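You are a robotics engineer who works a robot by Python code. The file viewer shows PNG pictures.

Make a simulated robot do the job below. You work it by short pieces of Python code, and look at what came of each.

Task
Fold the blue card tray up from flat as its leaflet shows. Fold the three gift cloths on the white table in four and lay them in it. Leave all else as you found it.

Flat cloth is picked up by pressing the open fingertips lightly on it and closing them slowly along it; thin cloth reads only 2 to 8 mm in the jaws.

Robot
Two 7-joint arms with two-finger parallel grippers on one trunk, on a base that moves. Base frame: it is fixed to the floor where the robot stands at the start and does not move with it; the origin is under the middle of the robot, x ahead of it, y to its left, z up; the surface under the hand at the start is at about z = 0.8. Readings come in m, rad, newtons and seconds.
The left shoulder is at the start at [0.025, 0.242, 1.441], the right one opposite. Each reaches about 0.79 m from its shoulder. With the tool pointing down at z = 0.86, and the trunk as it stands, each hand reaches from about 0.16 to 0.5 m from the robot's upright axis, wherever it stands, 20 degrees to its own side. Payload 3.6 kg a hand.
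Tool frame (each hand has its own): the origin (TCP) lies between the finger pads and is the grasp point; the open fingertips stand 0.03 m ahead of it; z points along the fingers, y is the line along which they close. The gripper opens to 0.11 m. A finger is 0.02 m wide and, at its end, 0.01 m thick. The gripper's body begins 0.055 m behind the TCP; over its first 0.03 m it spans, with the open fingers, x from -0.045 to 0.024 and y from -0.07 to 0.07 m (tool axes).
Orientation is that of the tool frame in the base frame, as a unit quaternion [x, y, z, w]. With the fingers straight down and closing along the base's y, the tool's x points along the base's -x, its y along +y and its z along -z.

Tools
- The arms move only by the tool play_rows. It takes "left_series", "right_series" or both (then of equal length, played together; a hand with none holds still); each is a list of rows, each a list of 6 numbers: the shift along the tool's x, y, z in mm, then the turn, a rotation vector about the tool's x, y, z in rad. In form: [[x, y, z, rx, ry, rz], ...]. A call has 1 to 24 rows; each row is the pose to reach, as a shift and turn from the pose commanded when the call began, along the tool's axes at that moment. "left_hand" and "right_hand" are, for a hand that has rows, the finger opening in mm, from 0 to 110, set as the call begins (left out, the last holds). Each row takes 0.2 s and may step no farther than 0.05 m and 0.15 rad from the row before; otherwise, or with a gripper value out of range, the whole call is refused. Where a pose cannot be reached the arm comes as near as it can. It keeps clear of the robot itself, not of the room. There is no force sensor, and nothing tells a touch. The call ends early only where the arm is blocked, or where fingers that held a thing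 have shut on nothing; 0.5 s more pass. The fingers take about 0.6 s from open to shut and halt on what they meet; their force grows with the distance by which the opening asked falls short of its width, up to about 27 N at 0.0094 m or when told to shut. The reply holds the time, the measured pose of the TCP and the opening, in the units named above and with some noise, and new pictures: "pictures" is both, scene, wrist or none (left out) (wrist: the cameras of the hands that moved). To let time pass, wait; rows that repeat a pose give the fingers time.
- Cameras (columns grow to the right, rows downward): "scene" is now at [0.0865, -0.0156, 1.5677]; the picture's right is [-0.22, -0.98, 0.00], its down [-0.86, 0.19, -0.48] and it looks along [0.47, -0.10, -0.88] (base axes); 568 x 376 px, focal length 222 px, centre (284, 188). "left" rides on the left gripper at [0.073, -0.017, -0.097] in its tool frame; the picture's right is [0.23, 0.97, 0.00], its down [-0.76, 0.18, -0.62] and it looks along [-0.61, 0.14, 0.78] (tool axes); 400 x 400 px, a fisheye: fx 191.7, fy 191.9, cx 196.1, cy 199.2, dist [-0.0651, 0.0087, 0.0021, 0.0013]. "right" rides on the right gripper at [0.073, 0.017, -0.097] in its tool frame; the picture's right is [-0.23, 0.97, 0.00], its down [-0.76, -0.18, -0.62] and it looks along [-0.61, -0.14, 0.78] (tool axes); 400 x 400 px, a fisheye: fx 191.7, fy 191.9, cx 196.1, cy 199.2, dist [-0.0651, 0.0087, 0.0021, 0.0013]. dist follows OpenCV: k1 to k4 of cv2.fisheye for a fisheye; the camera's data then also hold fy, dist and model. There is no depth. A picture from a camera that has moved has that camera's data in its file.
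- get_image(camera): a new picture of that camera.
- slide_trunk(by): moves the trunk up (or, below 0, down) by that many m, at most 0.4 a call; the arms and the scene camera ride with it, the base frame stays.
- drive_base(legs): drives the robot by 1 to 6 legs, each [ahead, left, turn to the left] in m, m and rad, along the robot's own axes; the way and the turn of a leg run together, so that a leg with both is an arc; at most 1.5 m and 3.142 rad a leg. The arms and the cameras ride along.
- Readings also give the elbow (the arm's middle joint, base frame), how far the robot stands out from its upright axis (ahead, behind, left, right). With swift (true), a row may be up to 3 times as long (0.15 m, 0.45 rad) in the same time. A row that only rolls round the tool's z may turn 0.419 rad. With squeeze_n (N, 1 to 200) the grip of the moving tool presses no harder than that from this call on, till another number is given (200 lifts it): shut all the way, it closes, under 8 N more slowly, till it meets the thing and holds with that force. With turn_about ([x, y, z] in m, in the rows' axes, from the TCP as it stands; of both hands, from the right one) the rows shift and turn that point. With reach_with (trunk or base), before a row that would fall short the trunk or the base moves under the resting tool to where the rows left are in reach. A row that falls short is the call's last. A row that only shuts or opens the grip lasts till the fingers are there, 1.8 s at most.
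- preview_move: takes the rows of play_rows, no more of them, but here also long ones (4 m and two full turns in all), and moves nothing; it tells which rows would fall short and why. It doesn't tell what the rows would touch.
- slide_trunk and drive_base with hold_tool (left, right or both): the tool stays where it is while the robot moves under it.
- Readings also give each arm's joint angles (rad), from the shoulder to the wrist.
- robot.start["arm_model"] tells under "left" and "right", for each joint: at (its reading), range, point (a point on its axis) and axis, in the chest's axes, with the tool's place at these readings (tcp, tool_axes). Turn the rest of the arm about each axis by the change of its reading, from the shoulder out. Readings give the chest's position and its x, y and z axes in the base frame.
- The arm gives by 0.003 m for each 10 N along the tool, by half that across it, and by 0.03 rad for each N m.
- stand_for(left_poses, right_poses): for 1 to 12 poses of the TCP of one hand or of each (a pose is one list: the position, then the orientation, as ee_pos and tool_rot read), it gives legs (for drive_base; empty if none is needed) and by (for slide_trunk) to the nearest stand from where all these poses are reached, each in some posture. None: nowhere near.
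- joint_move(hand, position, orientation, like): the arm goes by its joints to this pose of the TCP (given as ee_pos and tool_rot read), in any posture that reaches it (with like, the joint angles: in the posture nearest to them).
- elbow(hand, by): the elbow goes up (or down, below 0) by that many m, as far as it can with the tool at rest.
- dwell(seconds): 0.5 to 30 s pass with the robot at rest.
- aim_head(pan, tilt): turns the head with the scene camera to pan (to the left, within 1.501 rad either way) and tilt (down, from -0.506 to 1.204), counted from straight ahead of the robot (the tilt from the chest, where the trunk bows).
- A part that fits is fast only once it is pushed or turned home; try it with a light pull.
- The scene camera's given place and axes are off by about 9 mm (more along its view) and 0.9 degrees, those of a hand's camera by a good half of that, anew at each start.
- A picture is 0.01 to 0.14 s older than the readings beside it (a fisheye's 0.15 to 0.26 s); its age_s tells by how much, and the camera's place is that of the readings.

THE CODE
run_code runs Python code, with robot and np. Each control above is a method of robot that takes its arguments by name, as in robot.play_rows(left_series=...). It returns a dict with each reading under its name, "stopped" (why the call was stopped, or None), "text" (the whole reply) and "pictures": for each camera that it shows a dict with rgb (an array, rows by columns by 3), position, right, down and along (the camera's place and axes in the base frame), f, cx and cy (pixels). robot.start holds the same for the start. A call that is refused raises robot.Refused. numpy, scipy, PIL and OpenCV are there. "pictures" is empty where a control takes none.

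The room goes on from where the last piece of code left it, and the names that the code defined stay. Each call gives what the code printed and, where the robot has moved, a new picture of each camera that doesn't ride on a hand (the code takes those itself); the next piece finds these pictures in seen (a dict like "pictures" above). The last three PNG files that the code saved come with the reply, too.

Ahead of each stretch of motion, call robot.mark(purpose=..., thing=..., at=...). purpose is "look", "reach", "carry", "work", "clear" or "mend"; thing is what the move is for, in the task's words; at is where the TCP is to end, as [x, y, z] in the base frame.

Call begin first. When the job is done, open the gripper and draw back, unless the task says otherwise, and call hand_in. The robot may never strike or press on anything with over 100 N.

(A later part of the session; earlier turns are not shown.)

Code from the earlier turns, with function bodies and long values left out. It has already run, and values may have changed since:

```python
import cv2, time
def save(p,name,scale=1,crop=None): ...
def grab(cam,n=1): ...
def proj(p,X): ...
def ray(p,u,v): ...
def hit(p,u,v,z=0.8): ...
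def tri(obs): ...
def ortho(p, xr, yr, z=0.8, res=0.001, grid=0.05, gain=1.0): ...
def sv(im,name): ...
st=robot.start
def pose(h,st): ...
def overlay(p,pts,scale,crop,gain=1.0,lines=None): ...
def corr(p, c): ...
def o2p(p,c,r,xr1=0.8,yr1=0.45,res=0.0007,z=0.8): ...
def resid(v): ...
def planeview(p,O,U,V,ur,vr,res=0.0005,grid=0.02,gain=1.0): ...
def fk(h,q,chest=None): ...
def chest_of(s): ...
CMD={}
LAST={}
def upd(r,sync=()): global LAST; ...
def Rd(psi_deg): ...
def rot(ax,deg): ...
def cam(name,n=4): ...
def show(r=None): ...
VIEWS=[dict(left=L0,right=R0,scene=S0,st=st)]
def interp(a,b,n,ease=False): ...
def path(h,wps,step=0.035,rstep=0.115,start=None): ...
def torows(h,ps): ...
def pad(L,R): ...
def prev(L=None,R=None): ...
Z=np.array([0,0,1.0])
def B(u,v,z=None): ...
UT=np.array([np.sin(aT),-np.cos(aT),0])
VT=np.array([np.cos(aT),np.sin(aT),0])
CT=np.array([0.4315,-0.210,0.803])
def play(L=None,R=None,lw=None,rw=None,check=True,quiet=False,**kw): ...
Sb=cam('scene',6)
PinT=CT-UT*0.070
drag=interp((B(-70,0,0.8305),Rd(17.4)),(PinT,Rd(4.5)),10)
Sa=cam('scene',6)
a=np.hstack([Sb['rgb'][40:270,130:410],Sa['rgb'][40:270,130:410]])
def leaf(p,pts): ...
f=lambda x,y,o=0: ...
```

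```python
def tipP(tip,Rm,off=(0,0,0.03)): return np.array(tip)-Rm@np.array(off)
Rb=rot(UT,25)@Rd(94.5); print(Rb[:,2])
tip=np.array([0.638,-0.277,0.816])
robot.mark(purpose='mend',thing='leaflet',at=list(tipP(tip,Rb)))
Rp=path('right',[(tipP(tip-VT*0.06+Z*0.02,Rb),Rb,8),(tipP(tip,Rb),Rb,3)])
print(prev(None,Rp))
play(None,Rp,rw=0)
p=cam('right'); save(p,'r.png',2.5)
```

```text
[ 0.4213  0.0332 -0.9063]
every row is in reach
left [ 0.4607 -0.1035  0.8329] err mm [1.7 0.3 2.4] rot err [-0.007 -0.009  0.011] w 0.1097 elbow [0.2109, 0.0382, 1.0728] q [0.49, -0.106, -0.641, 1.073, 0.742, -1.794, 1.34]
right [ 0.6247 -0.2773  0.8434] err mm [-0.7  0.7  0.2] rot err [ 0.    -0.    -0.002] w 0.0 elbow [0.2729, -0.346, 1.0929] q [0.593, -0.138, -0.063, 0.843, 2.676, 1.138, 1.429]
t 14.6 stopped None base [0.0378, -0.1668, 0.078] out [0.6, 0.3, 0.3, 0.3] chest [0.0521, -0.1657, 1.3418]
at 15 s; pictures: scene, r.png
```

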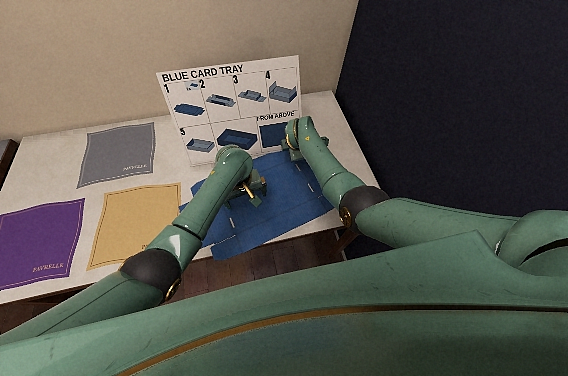

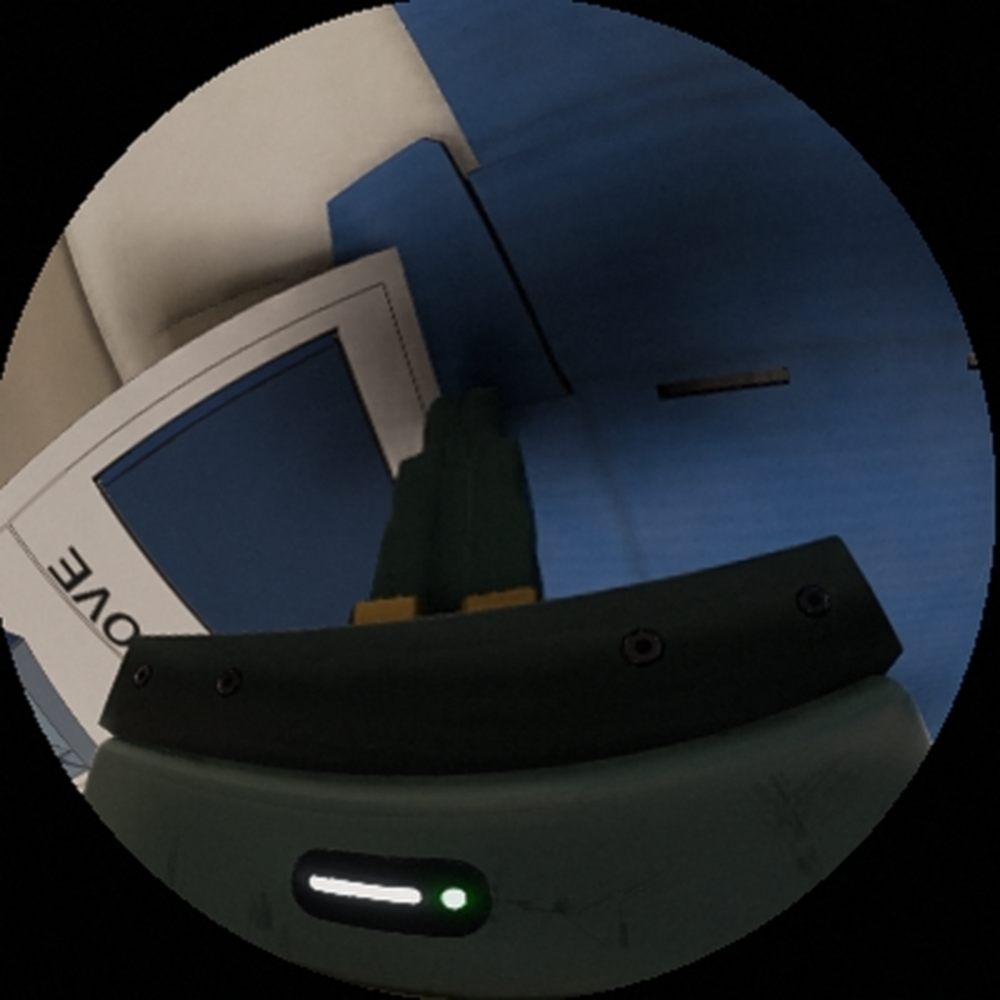

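```python
tip2=tip+VT*0.028
robot.mark(purpose='mend',thing='leaflet',at=list(tipP(tip2,Rb)))
PL=np.array([0.4605,-0.1036,0.8275])
play(path('left',[(PL,Rd(14.0),2)]),path('right',[(tipP(tip+VT*0.012,Rb),Rb,2),(tipP(tip2,Rb),Rb,5)]))
p=cam('right'); save(p,'r.png',2.5)
Sa=cam('scene',6); sv(ortho(Sa,(0.25,0.9),(-0.6,0.3),z=0.803,res=0.0007,gain=1.3),'b.png')
```

```text
left [ 0.4633 -0.1054  0.833 ] err mm [ 2.8 -1.8  5.5] rot err [-0.006 -0.013  0.008] w 0.1099 elbow [0.2139, 0.0361, 1.075] q [0.503, -0.115, -0.641, 1.051, 0.737, -1.78, 1.342]
right [ 0.6495 -0.2732  0.8436] err mm [-3.8  2.6  0.4] rot err [0.002 0.009 0.002] w 0.0 elbow [0.3111, -0.338, 1.128] q [0.764, -0.164, 0.038, 0.548, 2.66, 0.993, 1.461]
t 16.4 stopped None base [0.0378, -0.1668, 0.078] out [0.63, 0.3, 0.3, 0.3] chest [0.0509, -0.1658, 1.3413]
at 16 s; pictures: scene, r.png, b.png
```

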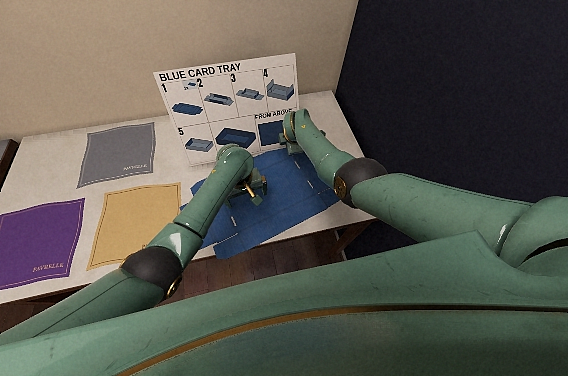

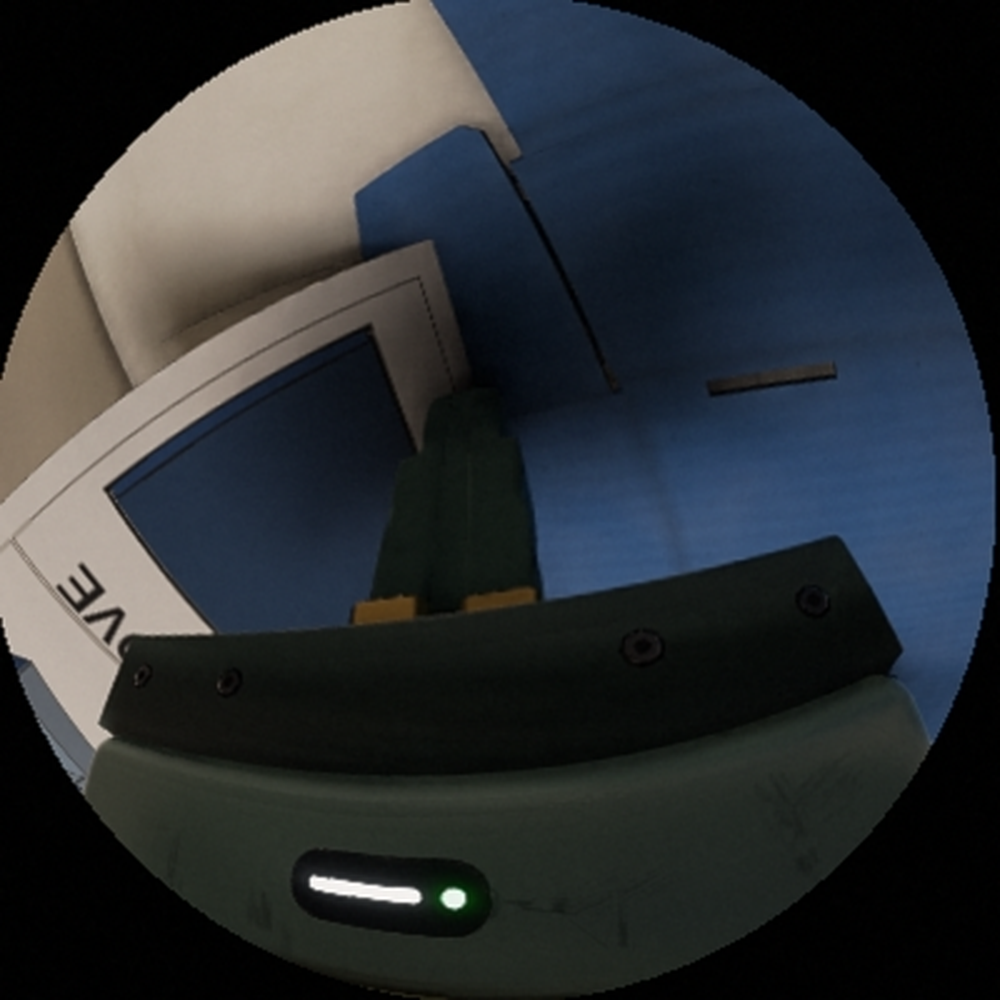

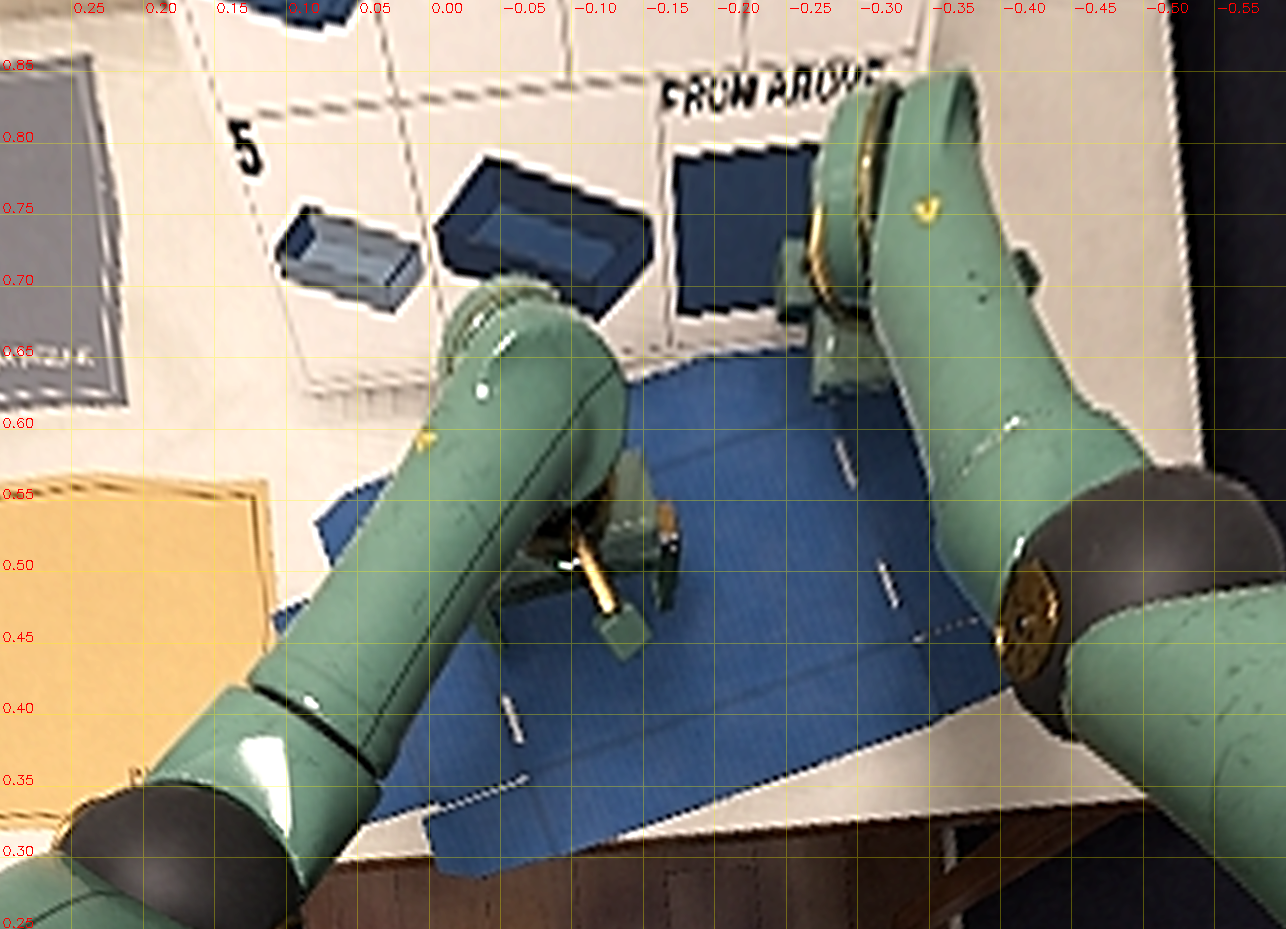

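```python
p=cam('right',16)
im=p['rgb'].astype(float); im=255*(im/255)**0.55
sv(cv2.resize(np.clip(im,0,255).astype(np.uint8)[35:175,50:260],None,fx=7,fy=7,interpolation=cv2.INTER_CUBIC),'a.png')
q=dict(p); q['rgb']=np.clip(im,0,255).astype(np.uint8)
sv(planeview(q,[0.65,-0.3,0.803],UT,VT,(-0.1,0.12),(-0.1,0.16),res=0.00025,grid=0.01),'b.png')
pl=cam('left',12); im=255*(pl['rgb']/255.)**0.7
sv(cv2.resize(im.astype(np.uint8)[180:340,0:100],None,fx=7,fy=7,interpolation=cv2.INTER_CUBIC),'c.png')
```

```text
at 16 s; pictures: a.png, b.png, c.png
```

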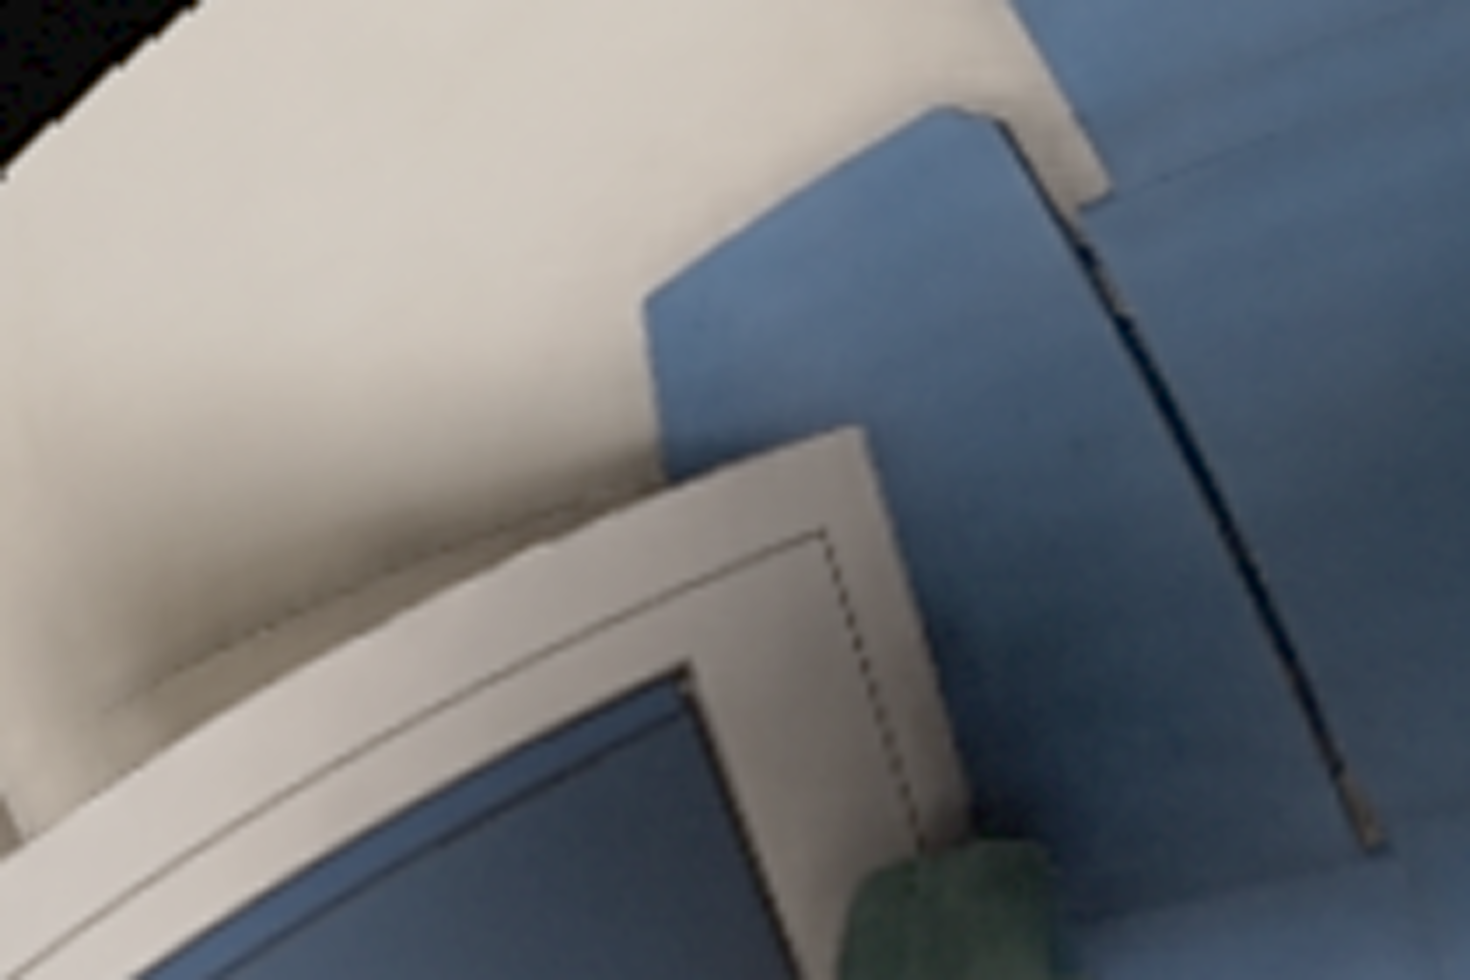

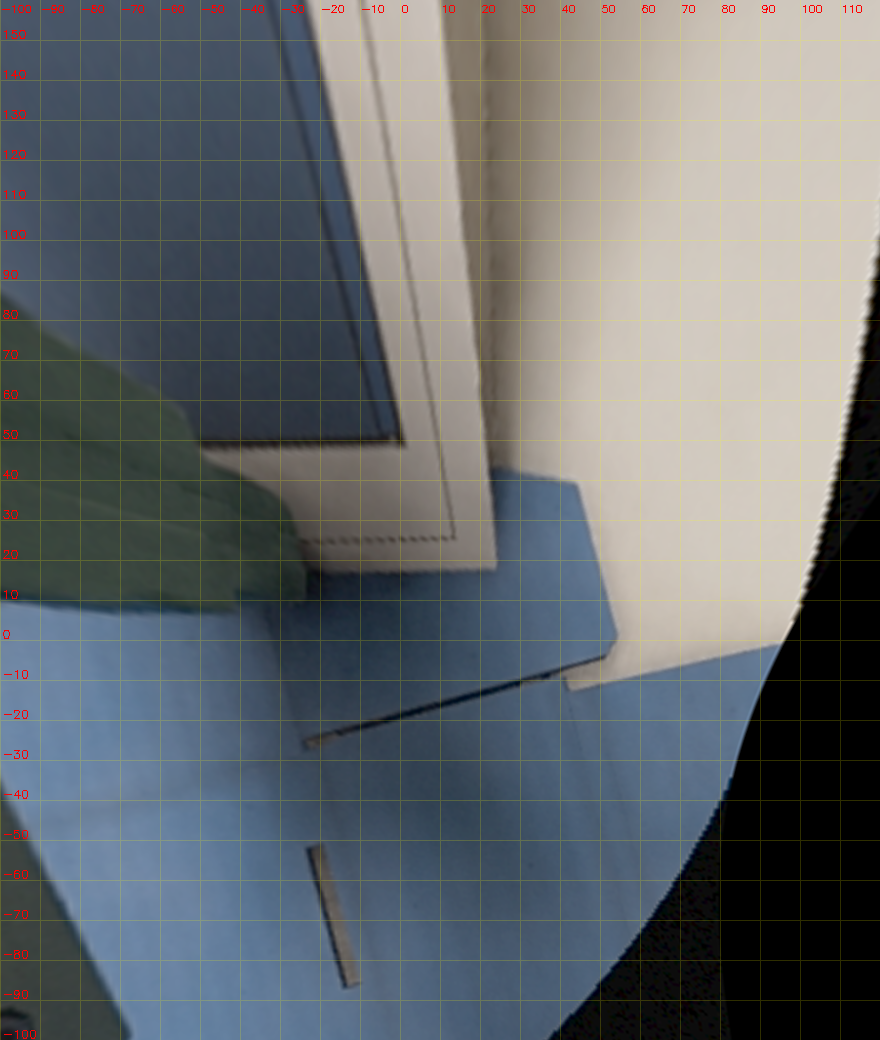

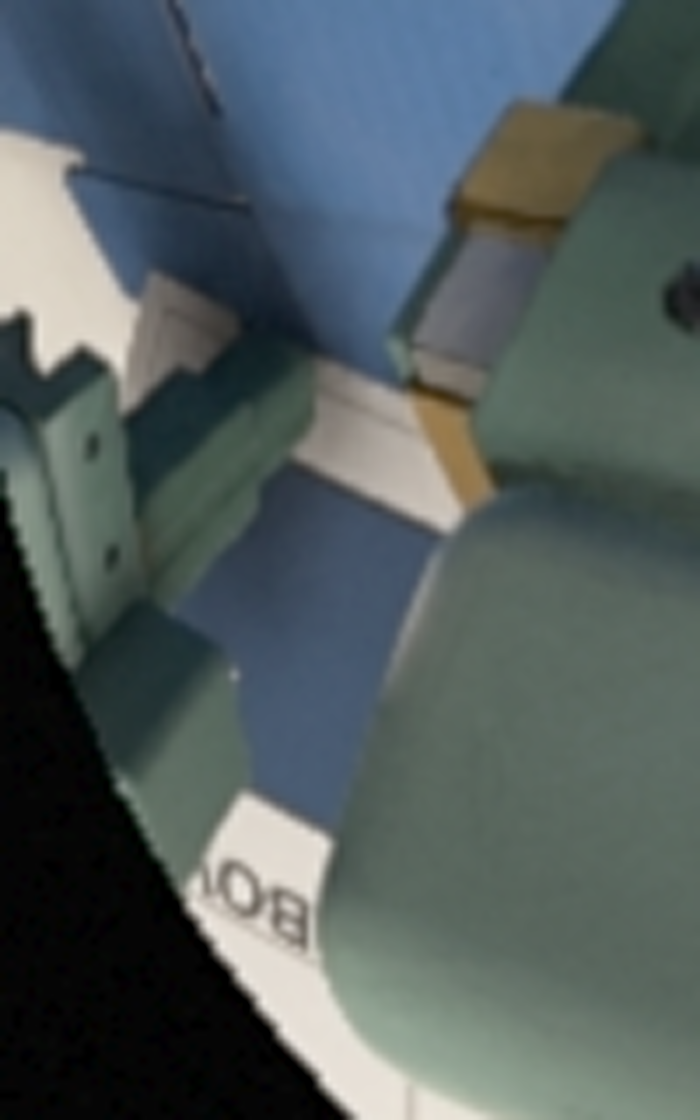

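```python
p0=cam('right',6)
r=robot.dwell(seconds=4); upd(r); show()
p1=cam('right',6)
g=lambda p:(255*(p['rgb']/255.)**0.55).astype(np.uint8)[35:175,100:360]
sv(cv2.resize(np.vstack([g(p0),g(p1)]),None,fx=4,fy=4,interpolation=cv2.INTER_CUBIC),'a.png')
```

```text
left [ 0.4633 -0.1054  0.833 ] err mm [ 2.8 -1.8  5.5] rot err [-0.006 -0.013  0.008] w 0.1098 elbow [0.2139, 0.0361, 1.075] q [0.503, -0.115, -0.642, 1.051, 0.737, -1.78, 1.34]
right [ 0.6498 -0.273   0.8437] err mm [-3.5  2.8  0.5] rot err [0.006 0.01  0.003] w 0.0 elbow [0.3109, -0.3381, 1.1289] q [0.766, -0.164, 0.04, 0.545, 2.662, 0.99, 1.461]
t 20.4 stopped None base [0.0378, -0.1668, 0.078] out [0.63, 0.3, 0.3, 0.3] chest [0.0509, -0.1658, 1.3413]
at 20 s; pictures: scene, a.png
```

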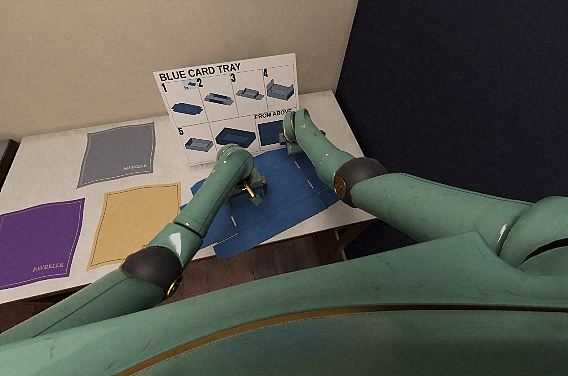

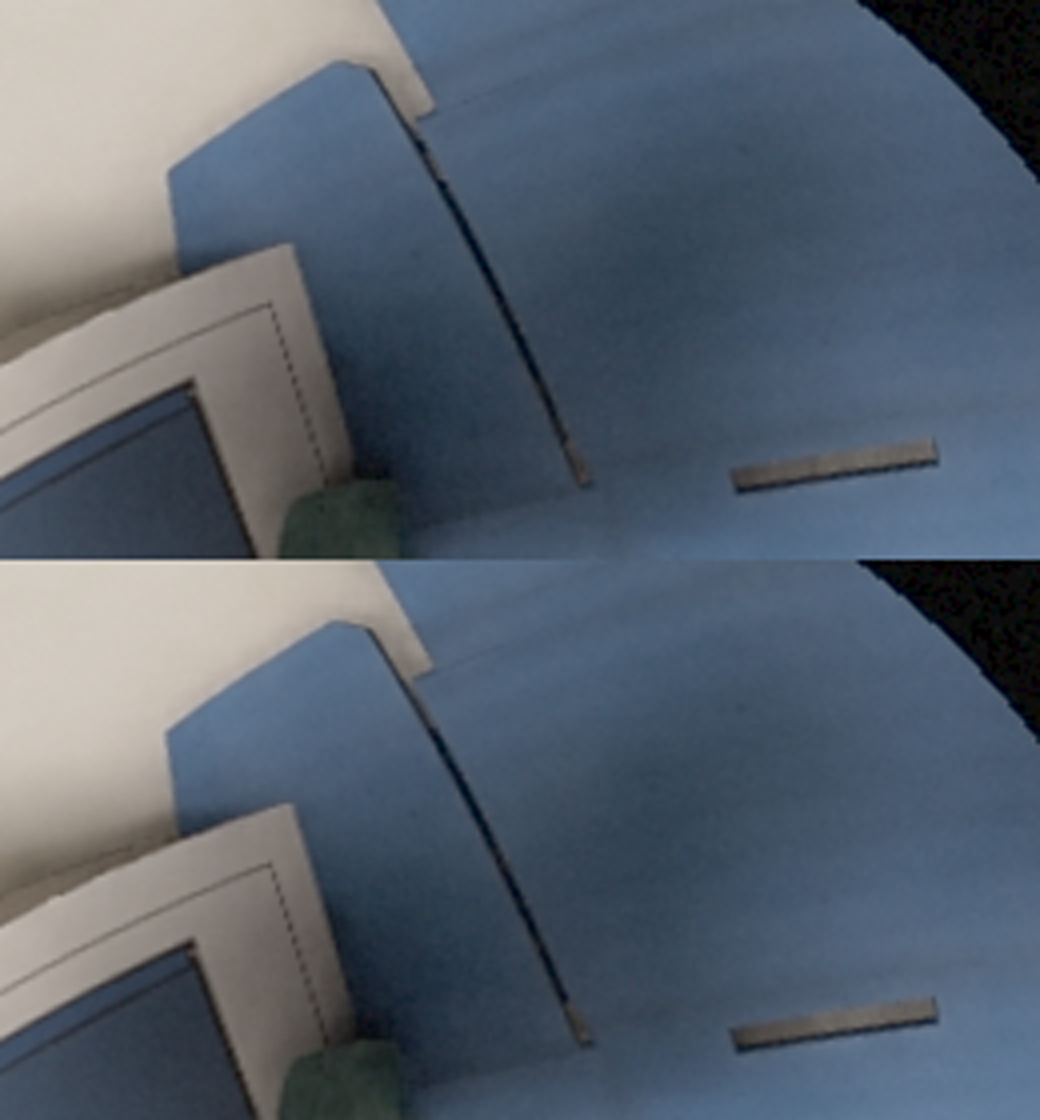

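```python
tipB=np.array([0.657,-0.309,0.801])
robot.mark(purpose='mend',thing='leaflet',at=list(tipP(tipB,Rb)))
play(None,path('right',[(tipP([0.655,-0.279,0.816],Rb),Rb,1),(tipP([0.655,-0.309,0.813],Rb),Rb,2),(tipP(tipB,Rb),Rb,3)]))
p=cam('right',6)
def gam(p,g=0.6):
    q=dict(p); q['rgb']=(255*(p['rgb']/255.)**g).astype(np.uint8); return q
save(gam(p),'r.png',2.5)
```

```text
left [ 0.4624 -0.1055  0.8331] err mm [ 1.9 -1.9  5.6] rot err [-0.006 -0.015  0.004] w 0.1099 elbow [0.2139, 0.0361, 1.075] q [0.504, -0.113, -0.644, 1.047, 0.735, -1.775, 1.335]
right [ 0.6425 -0.3095  0.8364] err mm [-1.9  0.5  8.2] rot err [ 0.002 -0.004 -0.001] w 0.0 elbow [0.2962, -0.3472, 1.111] q [0.691, -0.15, 0.171, 0.667, 2.635, 1.011, 1.318]
t 21.8 stopped None base [0.0377, -0.1668, 0.076] out [0.62, 0.3, 0.3, 0.3] chest [0.049, -0.1658, 1.3419]
at 22 s; pictures: scene, r.png
```

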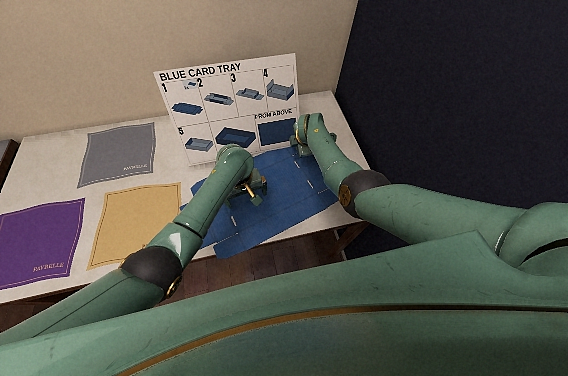

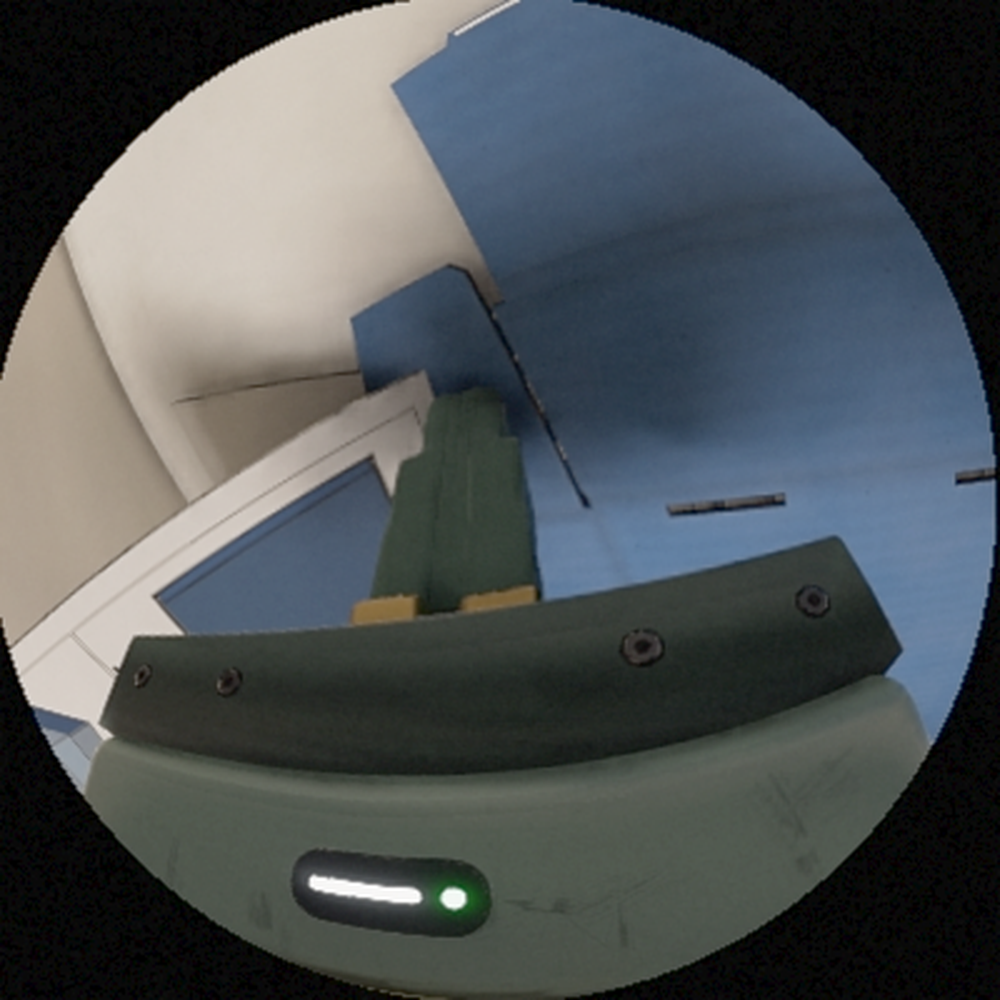

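```python
P0=CMD['right'][0]; fw=-Rb[:,1]; print(fw)
play(None,path('right',[(P0+fw*0.009,Rb,2),(P0+fw*0.009,Rb,1)]),rw=18)
p=cam('right',6); save(gam(p),'r.png',2.5)
```

```text
[0.9035 0.0711 0.4226]
left [ 0.4621 -0.1054  0.8329] err mm [ 1.6 -1.8  5.4] rot err [-0.006 -0.015  0.004] w 0.1096 elbow [0.2139, 0.0361, 1.075] q [0.503, -0.115, -0.642, 1.049, 0.735, -1.778, 1.339]
right [ 0.6502 -0.3078  0.8386] err mm [-2.3  1.6  6.6] rot err [-0.001 -0.     0.005] w 0.0095 elbow [0.3071, -0.3479, 1.122] q [0.74, -0.145, 0.18, 0.588, 2.635, 0.979, 1.333]
t 22.6 stopped None base [0.0378, -0.1668, 0.078] out [0.63, 0.3, 0.3, 0.3] chest [0.0493, -0.1657, 1.3416]
at 23 s; pictures: scene, r.png
```

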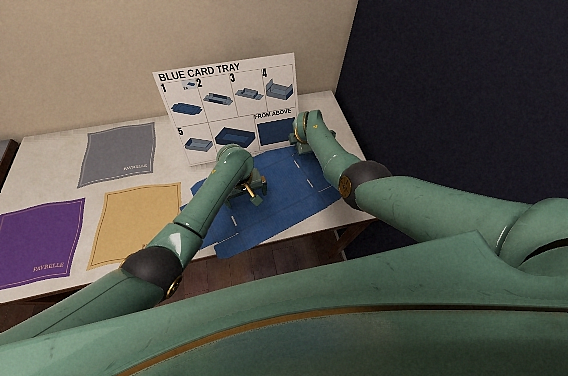

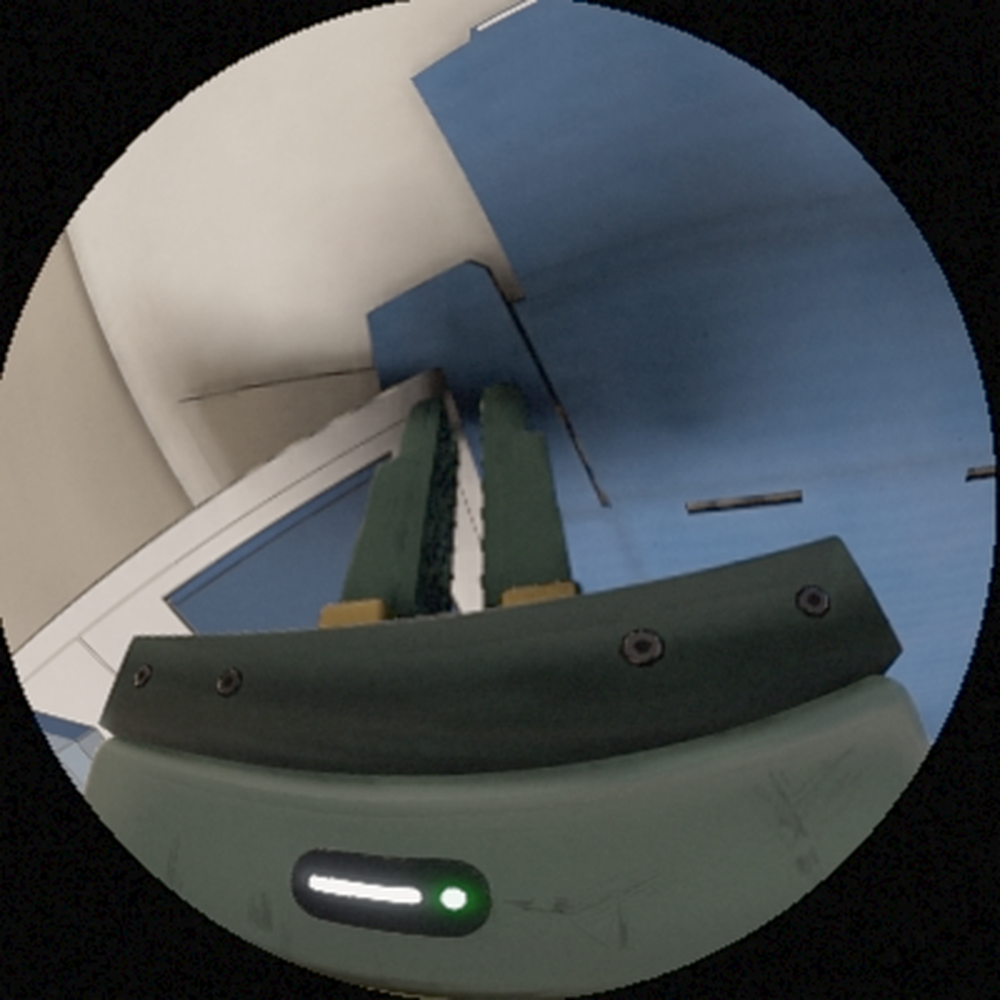

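```python
Sa=cam('scene',8)
save(gam(Sa,0.8),'a.png',7,(140,50,320,200))
robot.mark(purpose='mend',thing='leaflet',at=[0.56,0.10,0.90])
nL=-np.cos(np.radians(29))*VT+np.sin(np.radians(29))*Z; eL=np.sin(np.radians(29))*VT+np.cos(np.radians(29))*Z
yt=-(np.cos(np.radians(25))*UT+np.sin(np.radians(25))*nL); z0=0.5*VT-0.866*Z; zt=z0-yt*(z0@yt); zt/=np.linalg.norm(zt)
RL1=np.stack([np.cross(yt,zt),yt,zt],1); print(RL1)
Rb2=rot(Z,20)@Rb
Lp=path('left',[([0.462,-0.10,0.87],None,2),([0.53,0.07,0.90],RL1,8)])
Rp=path('right',[(CMD['right'][0]+Z*0.025-VT*0.025,None,2),([0.60,-0.30,0.865],None,2),([0.565,-0.20,0.865],Rb2,6)])
print(prev(Lp,Rp))
```

```text
[[-0.8578  0.2974  0.4192]
 [ 0.1667  0.9325 -0.3203]
 [-0.4862 -0.2049 -0.8495]]
every row is in reach
at 26 s; pictures: scene, a.png
```

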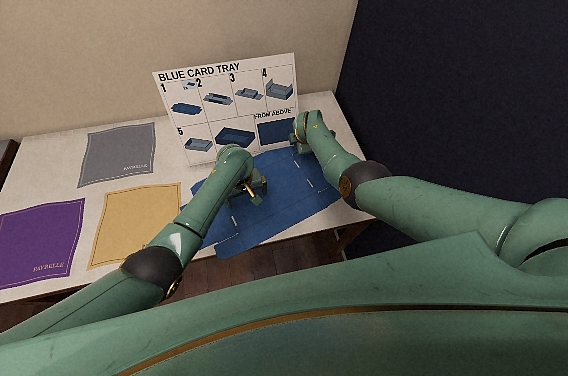

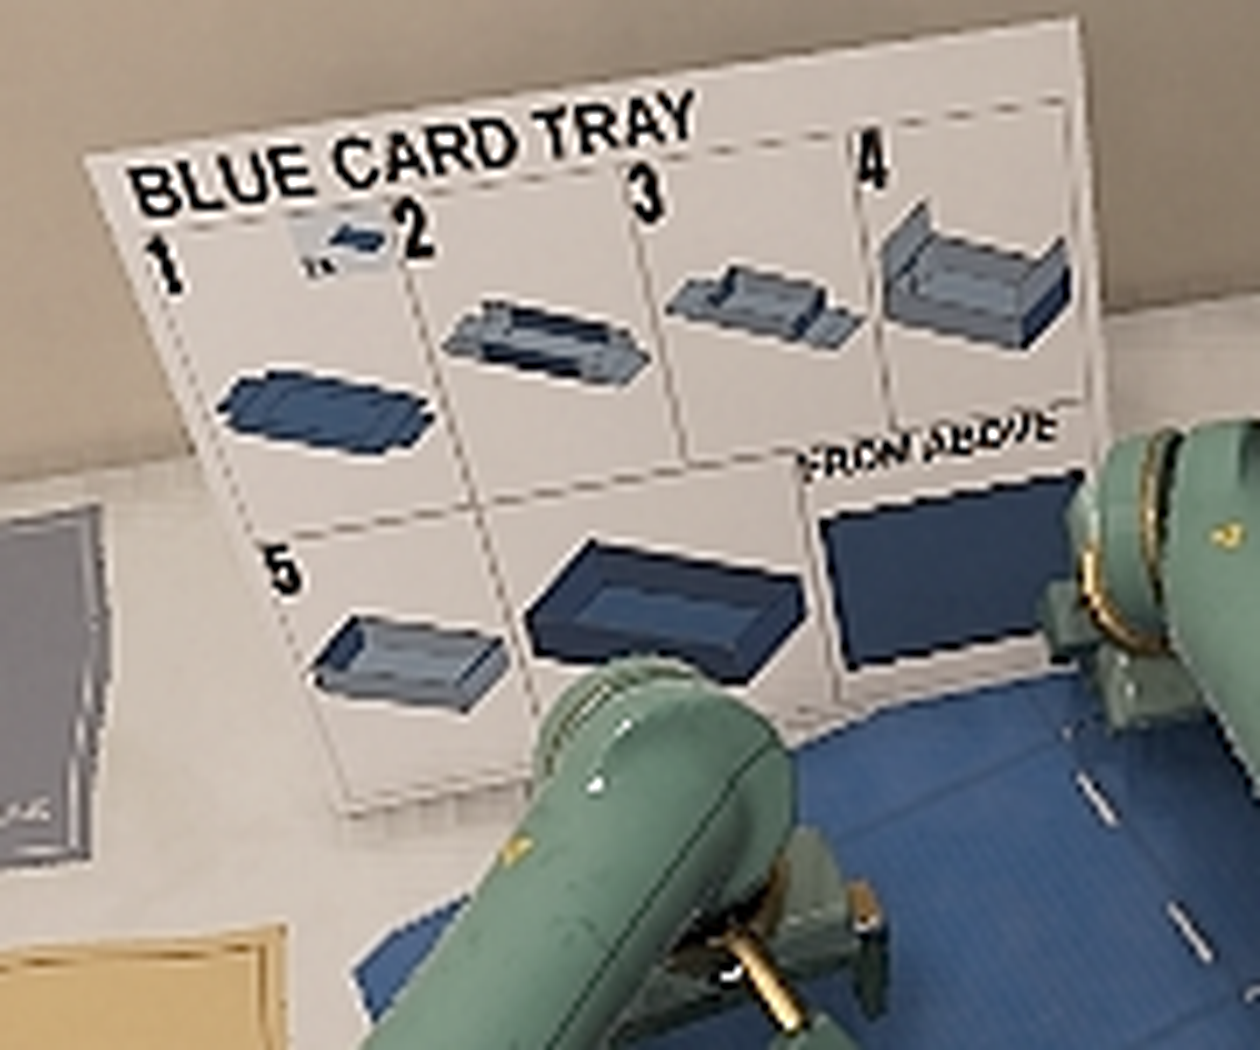

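```python
p=cam('right',4); save(gam(p),'r.png',2.5); print(p['position'])
```

```text
[ 0.6009 -0.3749  0.9098]
at 29 s; pictures: r.png
```

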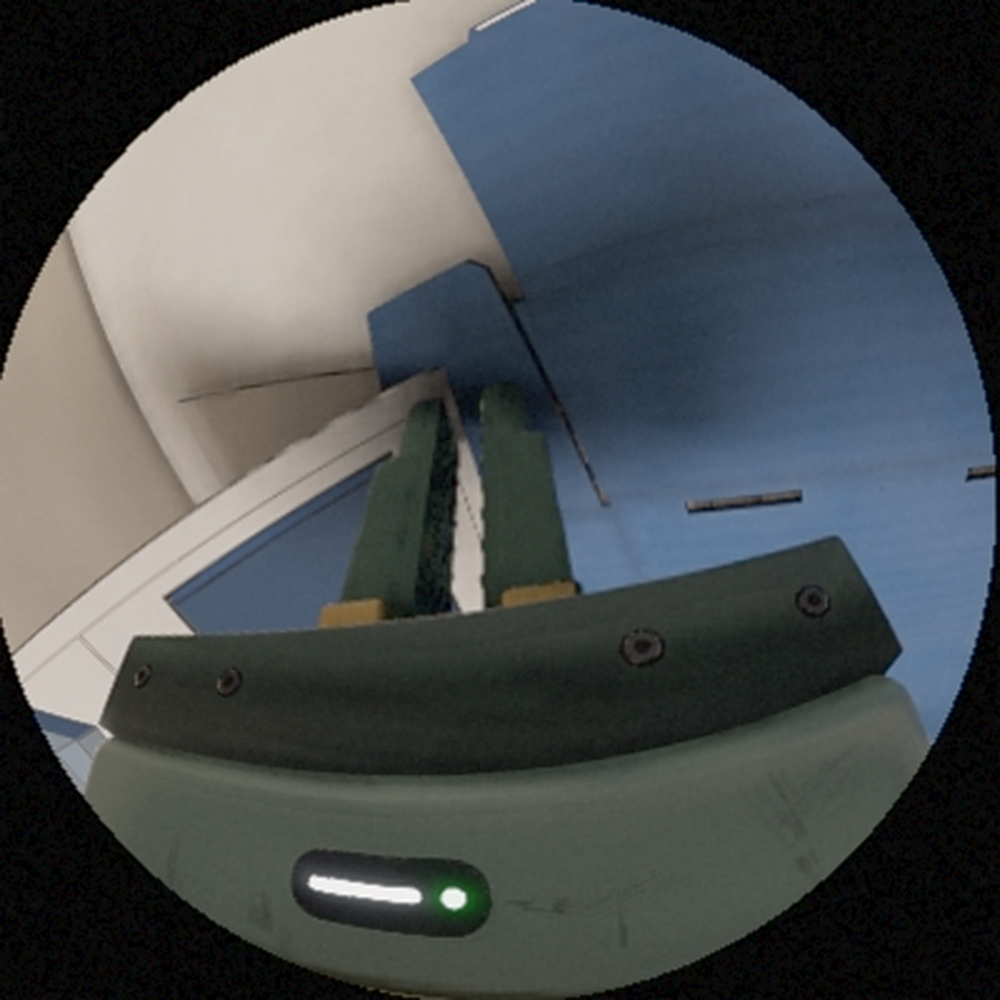

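```python
play(Lp,Rp,rw=0)
r=robot.slide_trunk(by=-0.10,hold_tool='both'); upd(r); show(); print({k:v for k,v in r.items() if k not in st and k!='pictures'})
Sa=cam('scene',6); pl=cam('left',6); pr=cam('right',6)
save(gam(pl,0.8),'l.png',2.5); save(gam(pr,0.7),'r.png',2.5)
sv(ortho(Sa,(0.25,0.9),(-0.6,0.3),z=0.803,res=0.0007,gain=1.3),'b.png')
```

```text
left [0.529  0.0705 0.9001] err mm [-1.   0.5  0.1] rot err [-0.003 -0.003 -0.001] w 0.11 elbow [0.1689, 0.2031, 1.079] q [0.401, 0.429, -0.483, 1.452, 1.093, -1.264, 0.349]
right [ 0.5651 -0.1994  0.8651] err mm [0.1 0.6 0.1] rot err [-0.002 -0.002  0.002] w 0.0 elbow [0.2231, -0.3391, 1.0659] q [0.415, -0.159, -0.253, 1.176, 2.738, 1.342, 1.127]
t 33.2 stopped None base [0.0378, -0.1668, 0.078] out [0.56, 0.3, 0.44, 0.3] chest [0.0524, -0.1657, 1.3421]
left [0.5299 0.0706 0.9004] err mm [-0.1  0.6  0.4] rot err [-0.002 -0.003  0.001] w 0.11 elbow [0.188, 0.237, 0.9949] q [0.482, 0.538, -0.447, 1.799, 1.25, -1.592, 0.672]
right [ 0.5654 -0.1995  0.8658] err mm [0.4 0.5 0.8] rot err [ 0.001 -0.004  0.005] w 0.0 elbow [0.2421, -0.358, 0.959] q [0.461, -0.08, -0.367, 1.585, 2.611, 1.824, 1.033]
t 35.2 stopped None base [0.0379, -0.1668, 0.078] out [0.56, 0.3, 0.47, 0.3] chest [0.0732, -0.164, 1.2421]
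{}
at 35 s; pictures: scene, l.png, r.png, b.png
```

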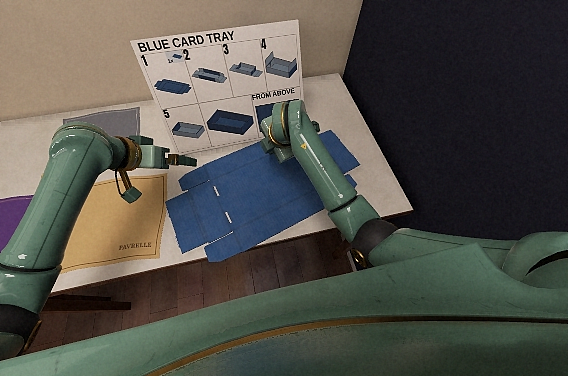

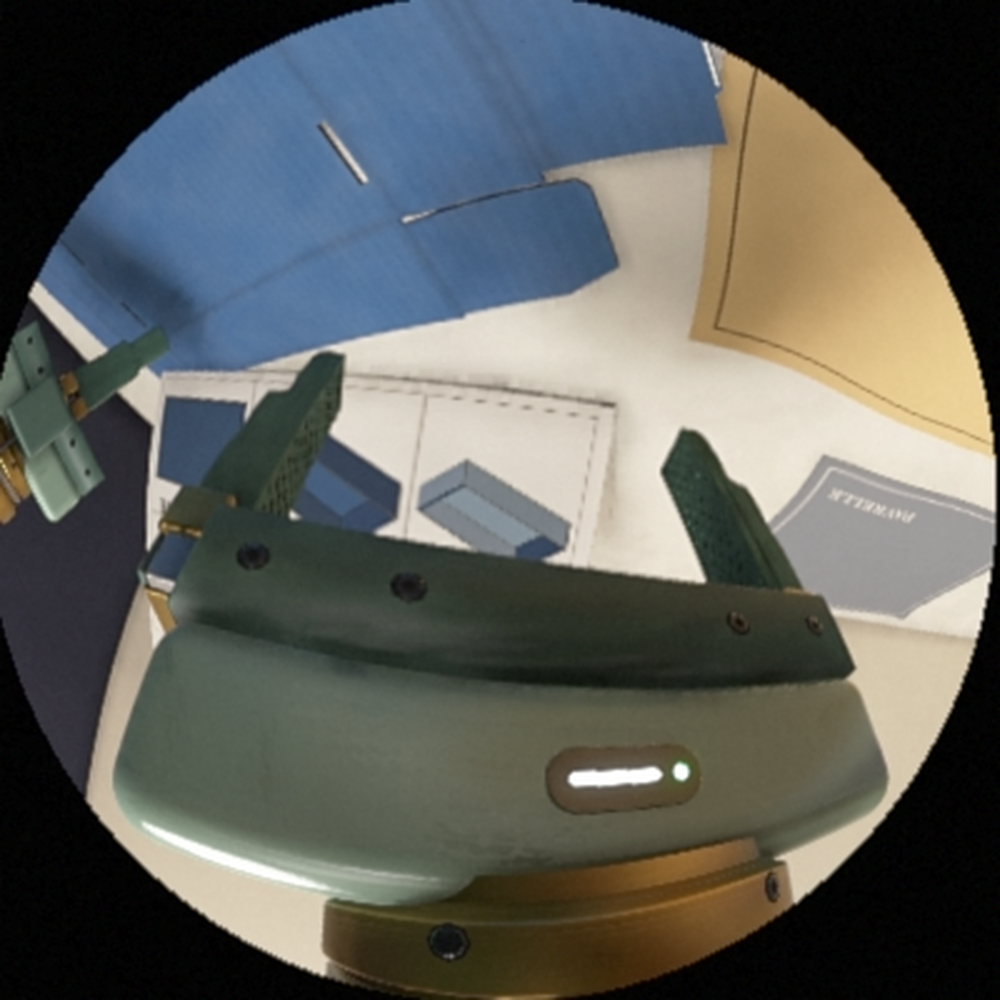

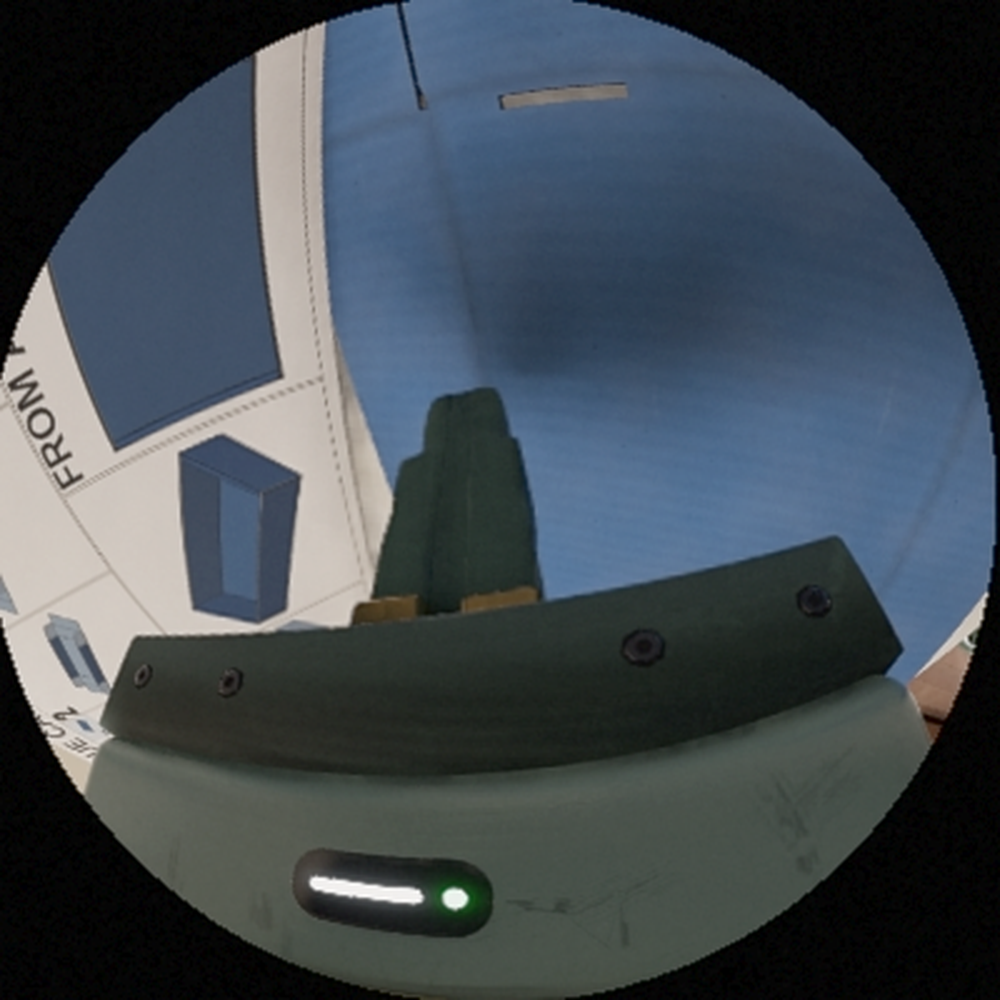

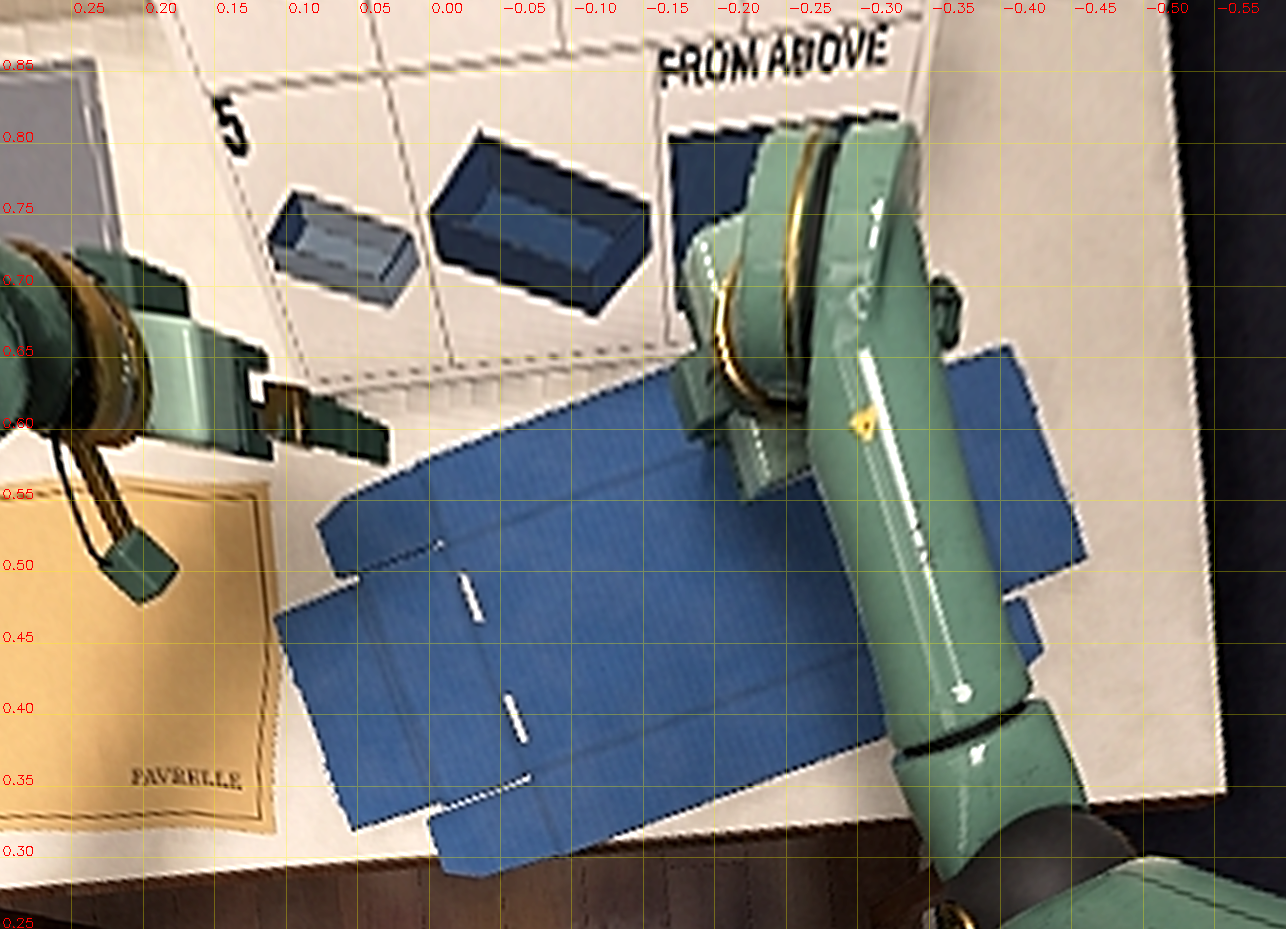

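```python
def op(p,c,r,xr1=0.9,yr1=0.3,res=0.0007,z=0.803): return proj(p,[xr1-r*res,yr1-c*res,z])
BL,e=tri([(pl,618/2.5-.3,405/2.5-.3),(Sa,*op(Sa,308,394))]); print(BL,e, hit(pl,618/2.5-.3,405/2.5-.3,0.802))
print('cfl',tri([(pl,402/2.5-.3,220/2.5-.3),(Sa,*op(Sa,443,545))]))
print('TL',hit(Sa,130.3,40.5,1.062),'TR',hit(Sa,298.5,18.5,1.062))
```

```text
[0.6357 0.0909 0.7898] [0.000529325878579192, 0.0005293258785793202] [0.6207 0.0911 0.802 ]
cfl (array([ 0.521 , -0.0092,  0.8002]), [0.0005966220276900382, 0.0005966220276901299])
TL [0.7653 0.1    1.062 ] TR [ 0.8119 -0.31    1.062 ]
at 35 s; pictures: none, as the robot has not moved
```

```python
cL=np.array([0.6396,0.091,0.832]); padL=np.array([0,0.055,0.015])
TL_=cL-RL1@padL
tipW=np.array([0.617,-0.117,0.803])
robot.mark(purpose='mend',thing='leaflet',at=list(TL_))
Lp=path('left',[(TL_-UT*0.02-RL1[:,2]*0.04,RL1,3),(TL_-UT*0.012,RL1,3),(TL_-UT*0.004,RL1,2)])
Rp=path('right',[(tipP(tipW+Z*0.02,Rb2),Rb2,4),(tipP(tipW,Rb2),Rb2,3)])
play(Lp,Rp)
pl=cam('left',6); pr=cam('right',6)
save(gam(pl,0.8),'l.png',2.5); save(gam(pr,0.7),'r.png',2.5)
```

```text
left [0.6159 0.0485 0.8561] err mm [-0.7 -0.   0.1] rot err [ 0.001 -0.004 -0.   ] w 0.11 elbow [0.2551, 0.179, 1.005] q [0.695, 0.326, -0.513, 1.295, 1.131, -1.391, 0.408]
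right [ 0.6061 -0.1219  0.8352] err mm [0.6 0.4 5. ] rot err [ 0.001 -0.005 -0.   ] w 0.0 elbow [0.2809, -0.2981, 0.999] q [0.644, -0.267, -0.354, 1.105, 2.632, 1.501, 1.222]
t 37.3 stopped None base [0.0378, -0.1668, 0.076] out [0.64, 0.3, 0.4, 0.31] chest [0.0725, -0.1646, 1.2419]
at 37 s; pictures: scene, l.png, r.png
```

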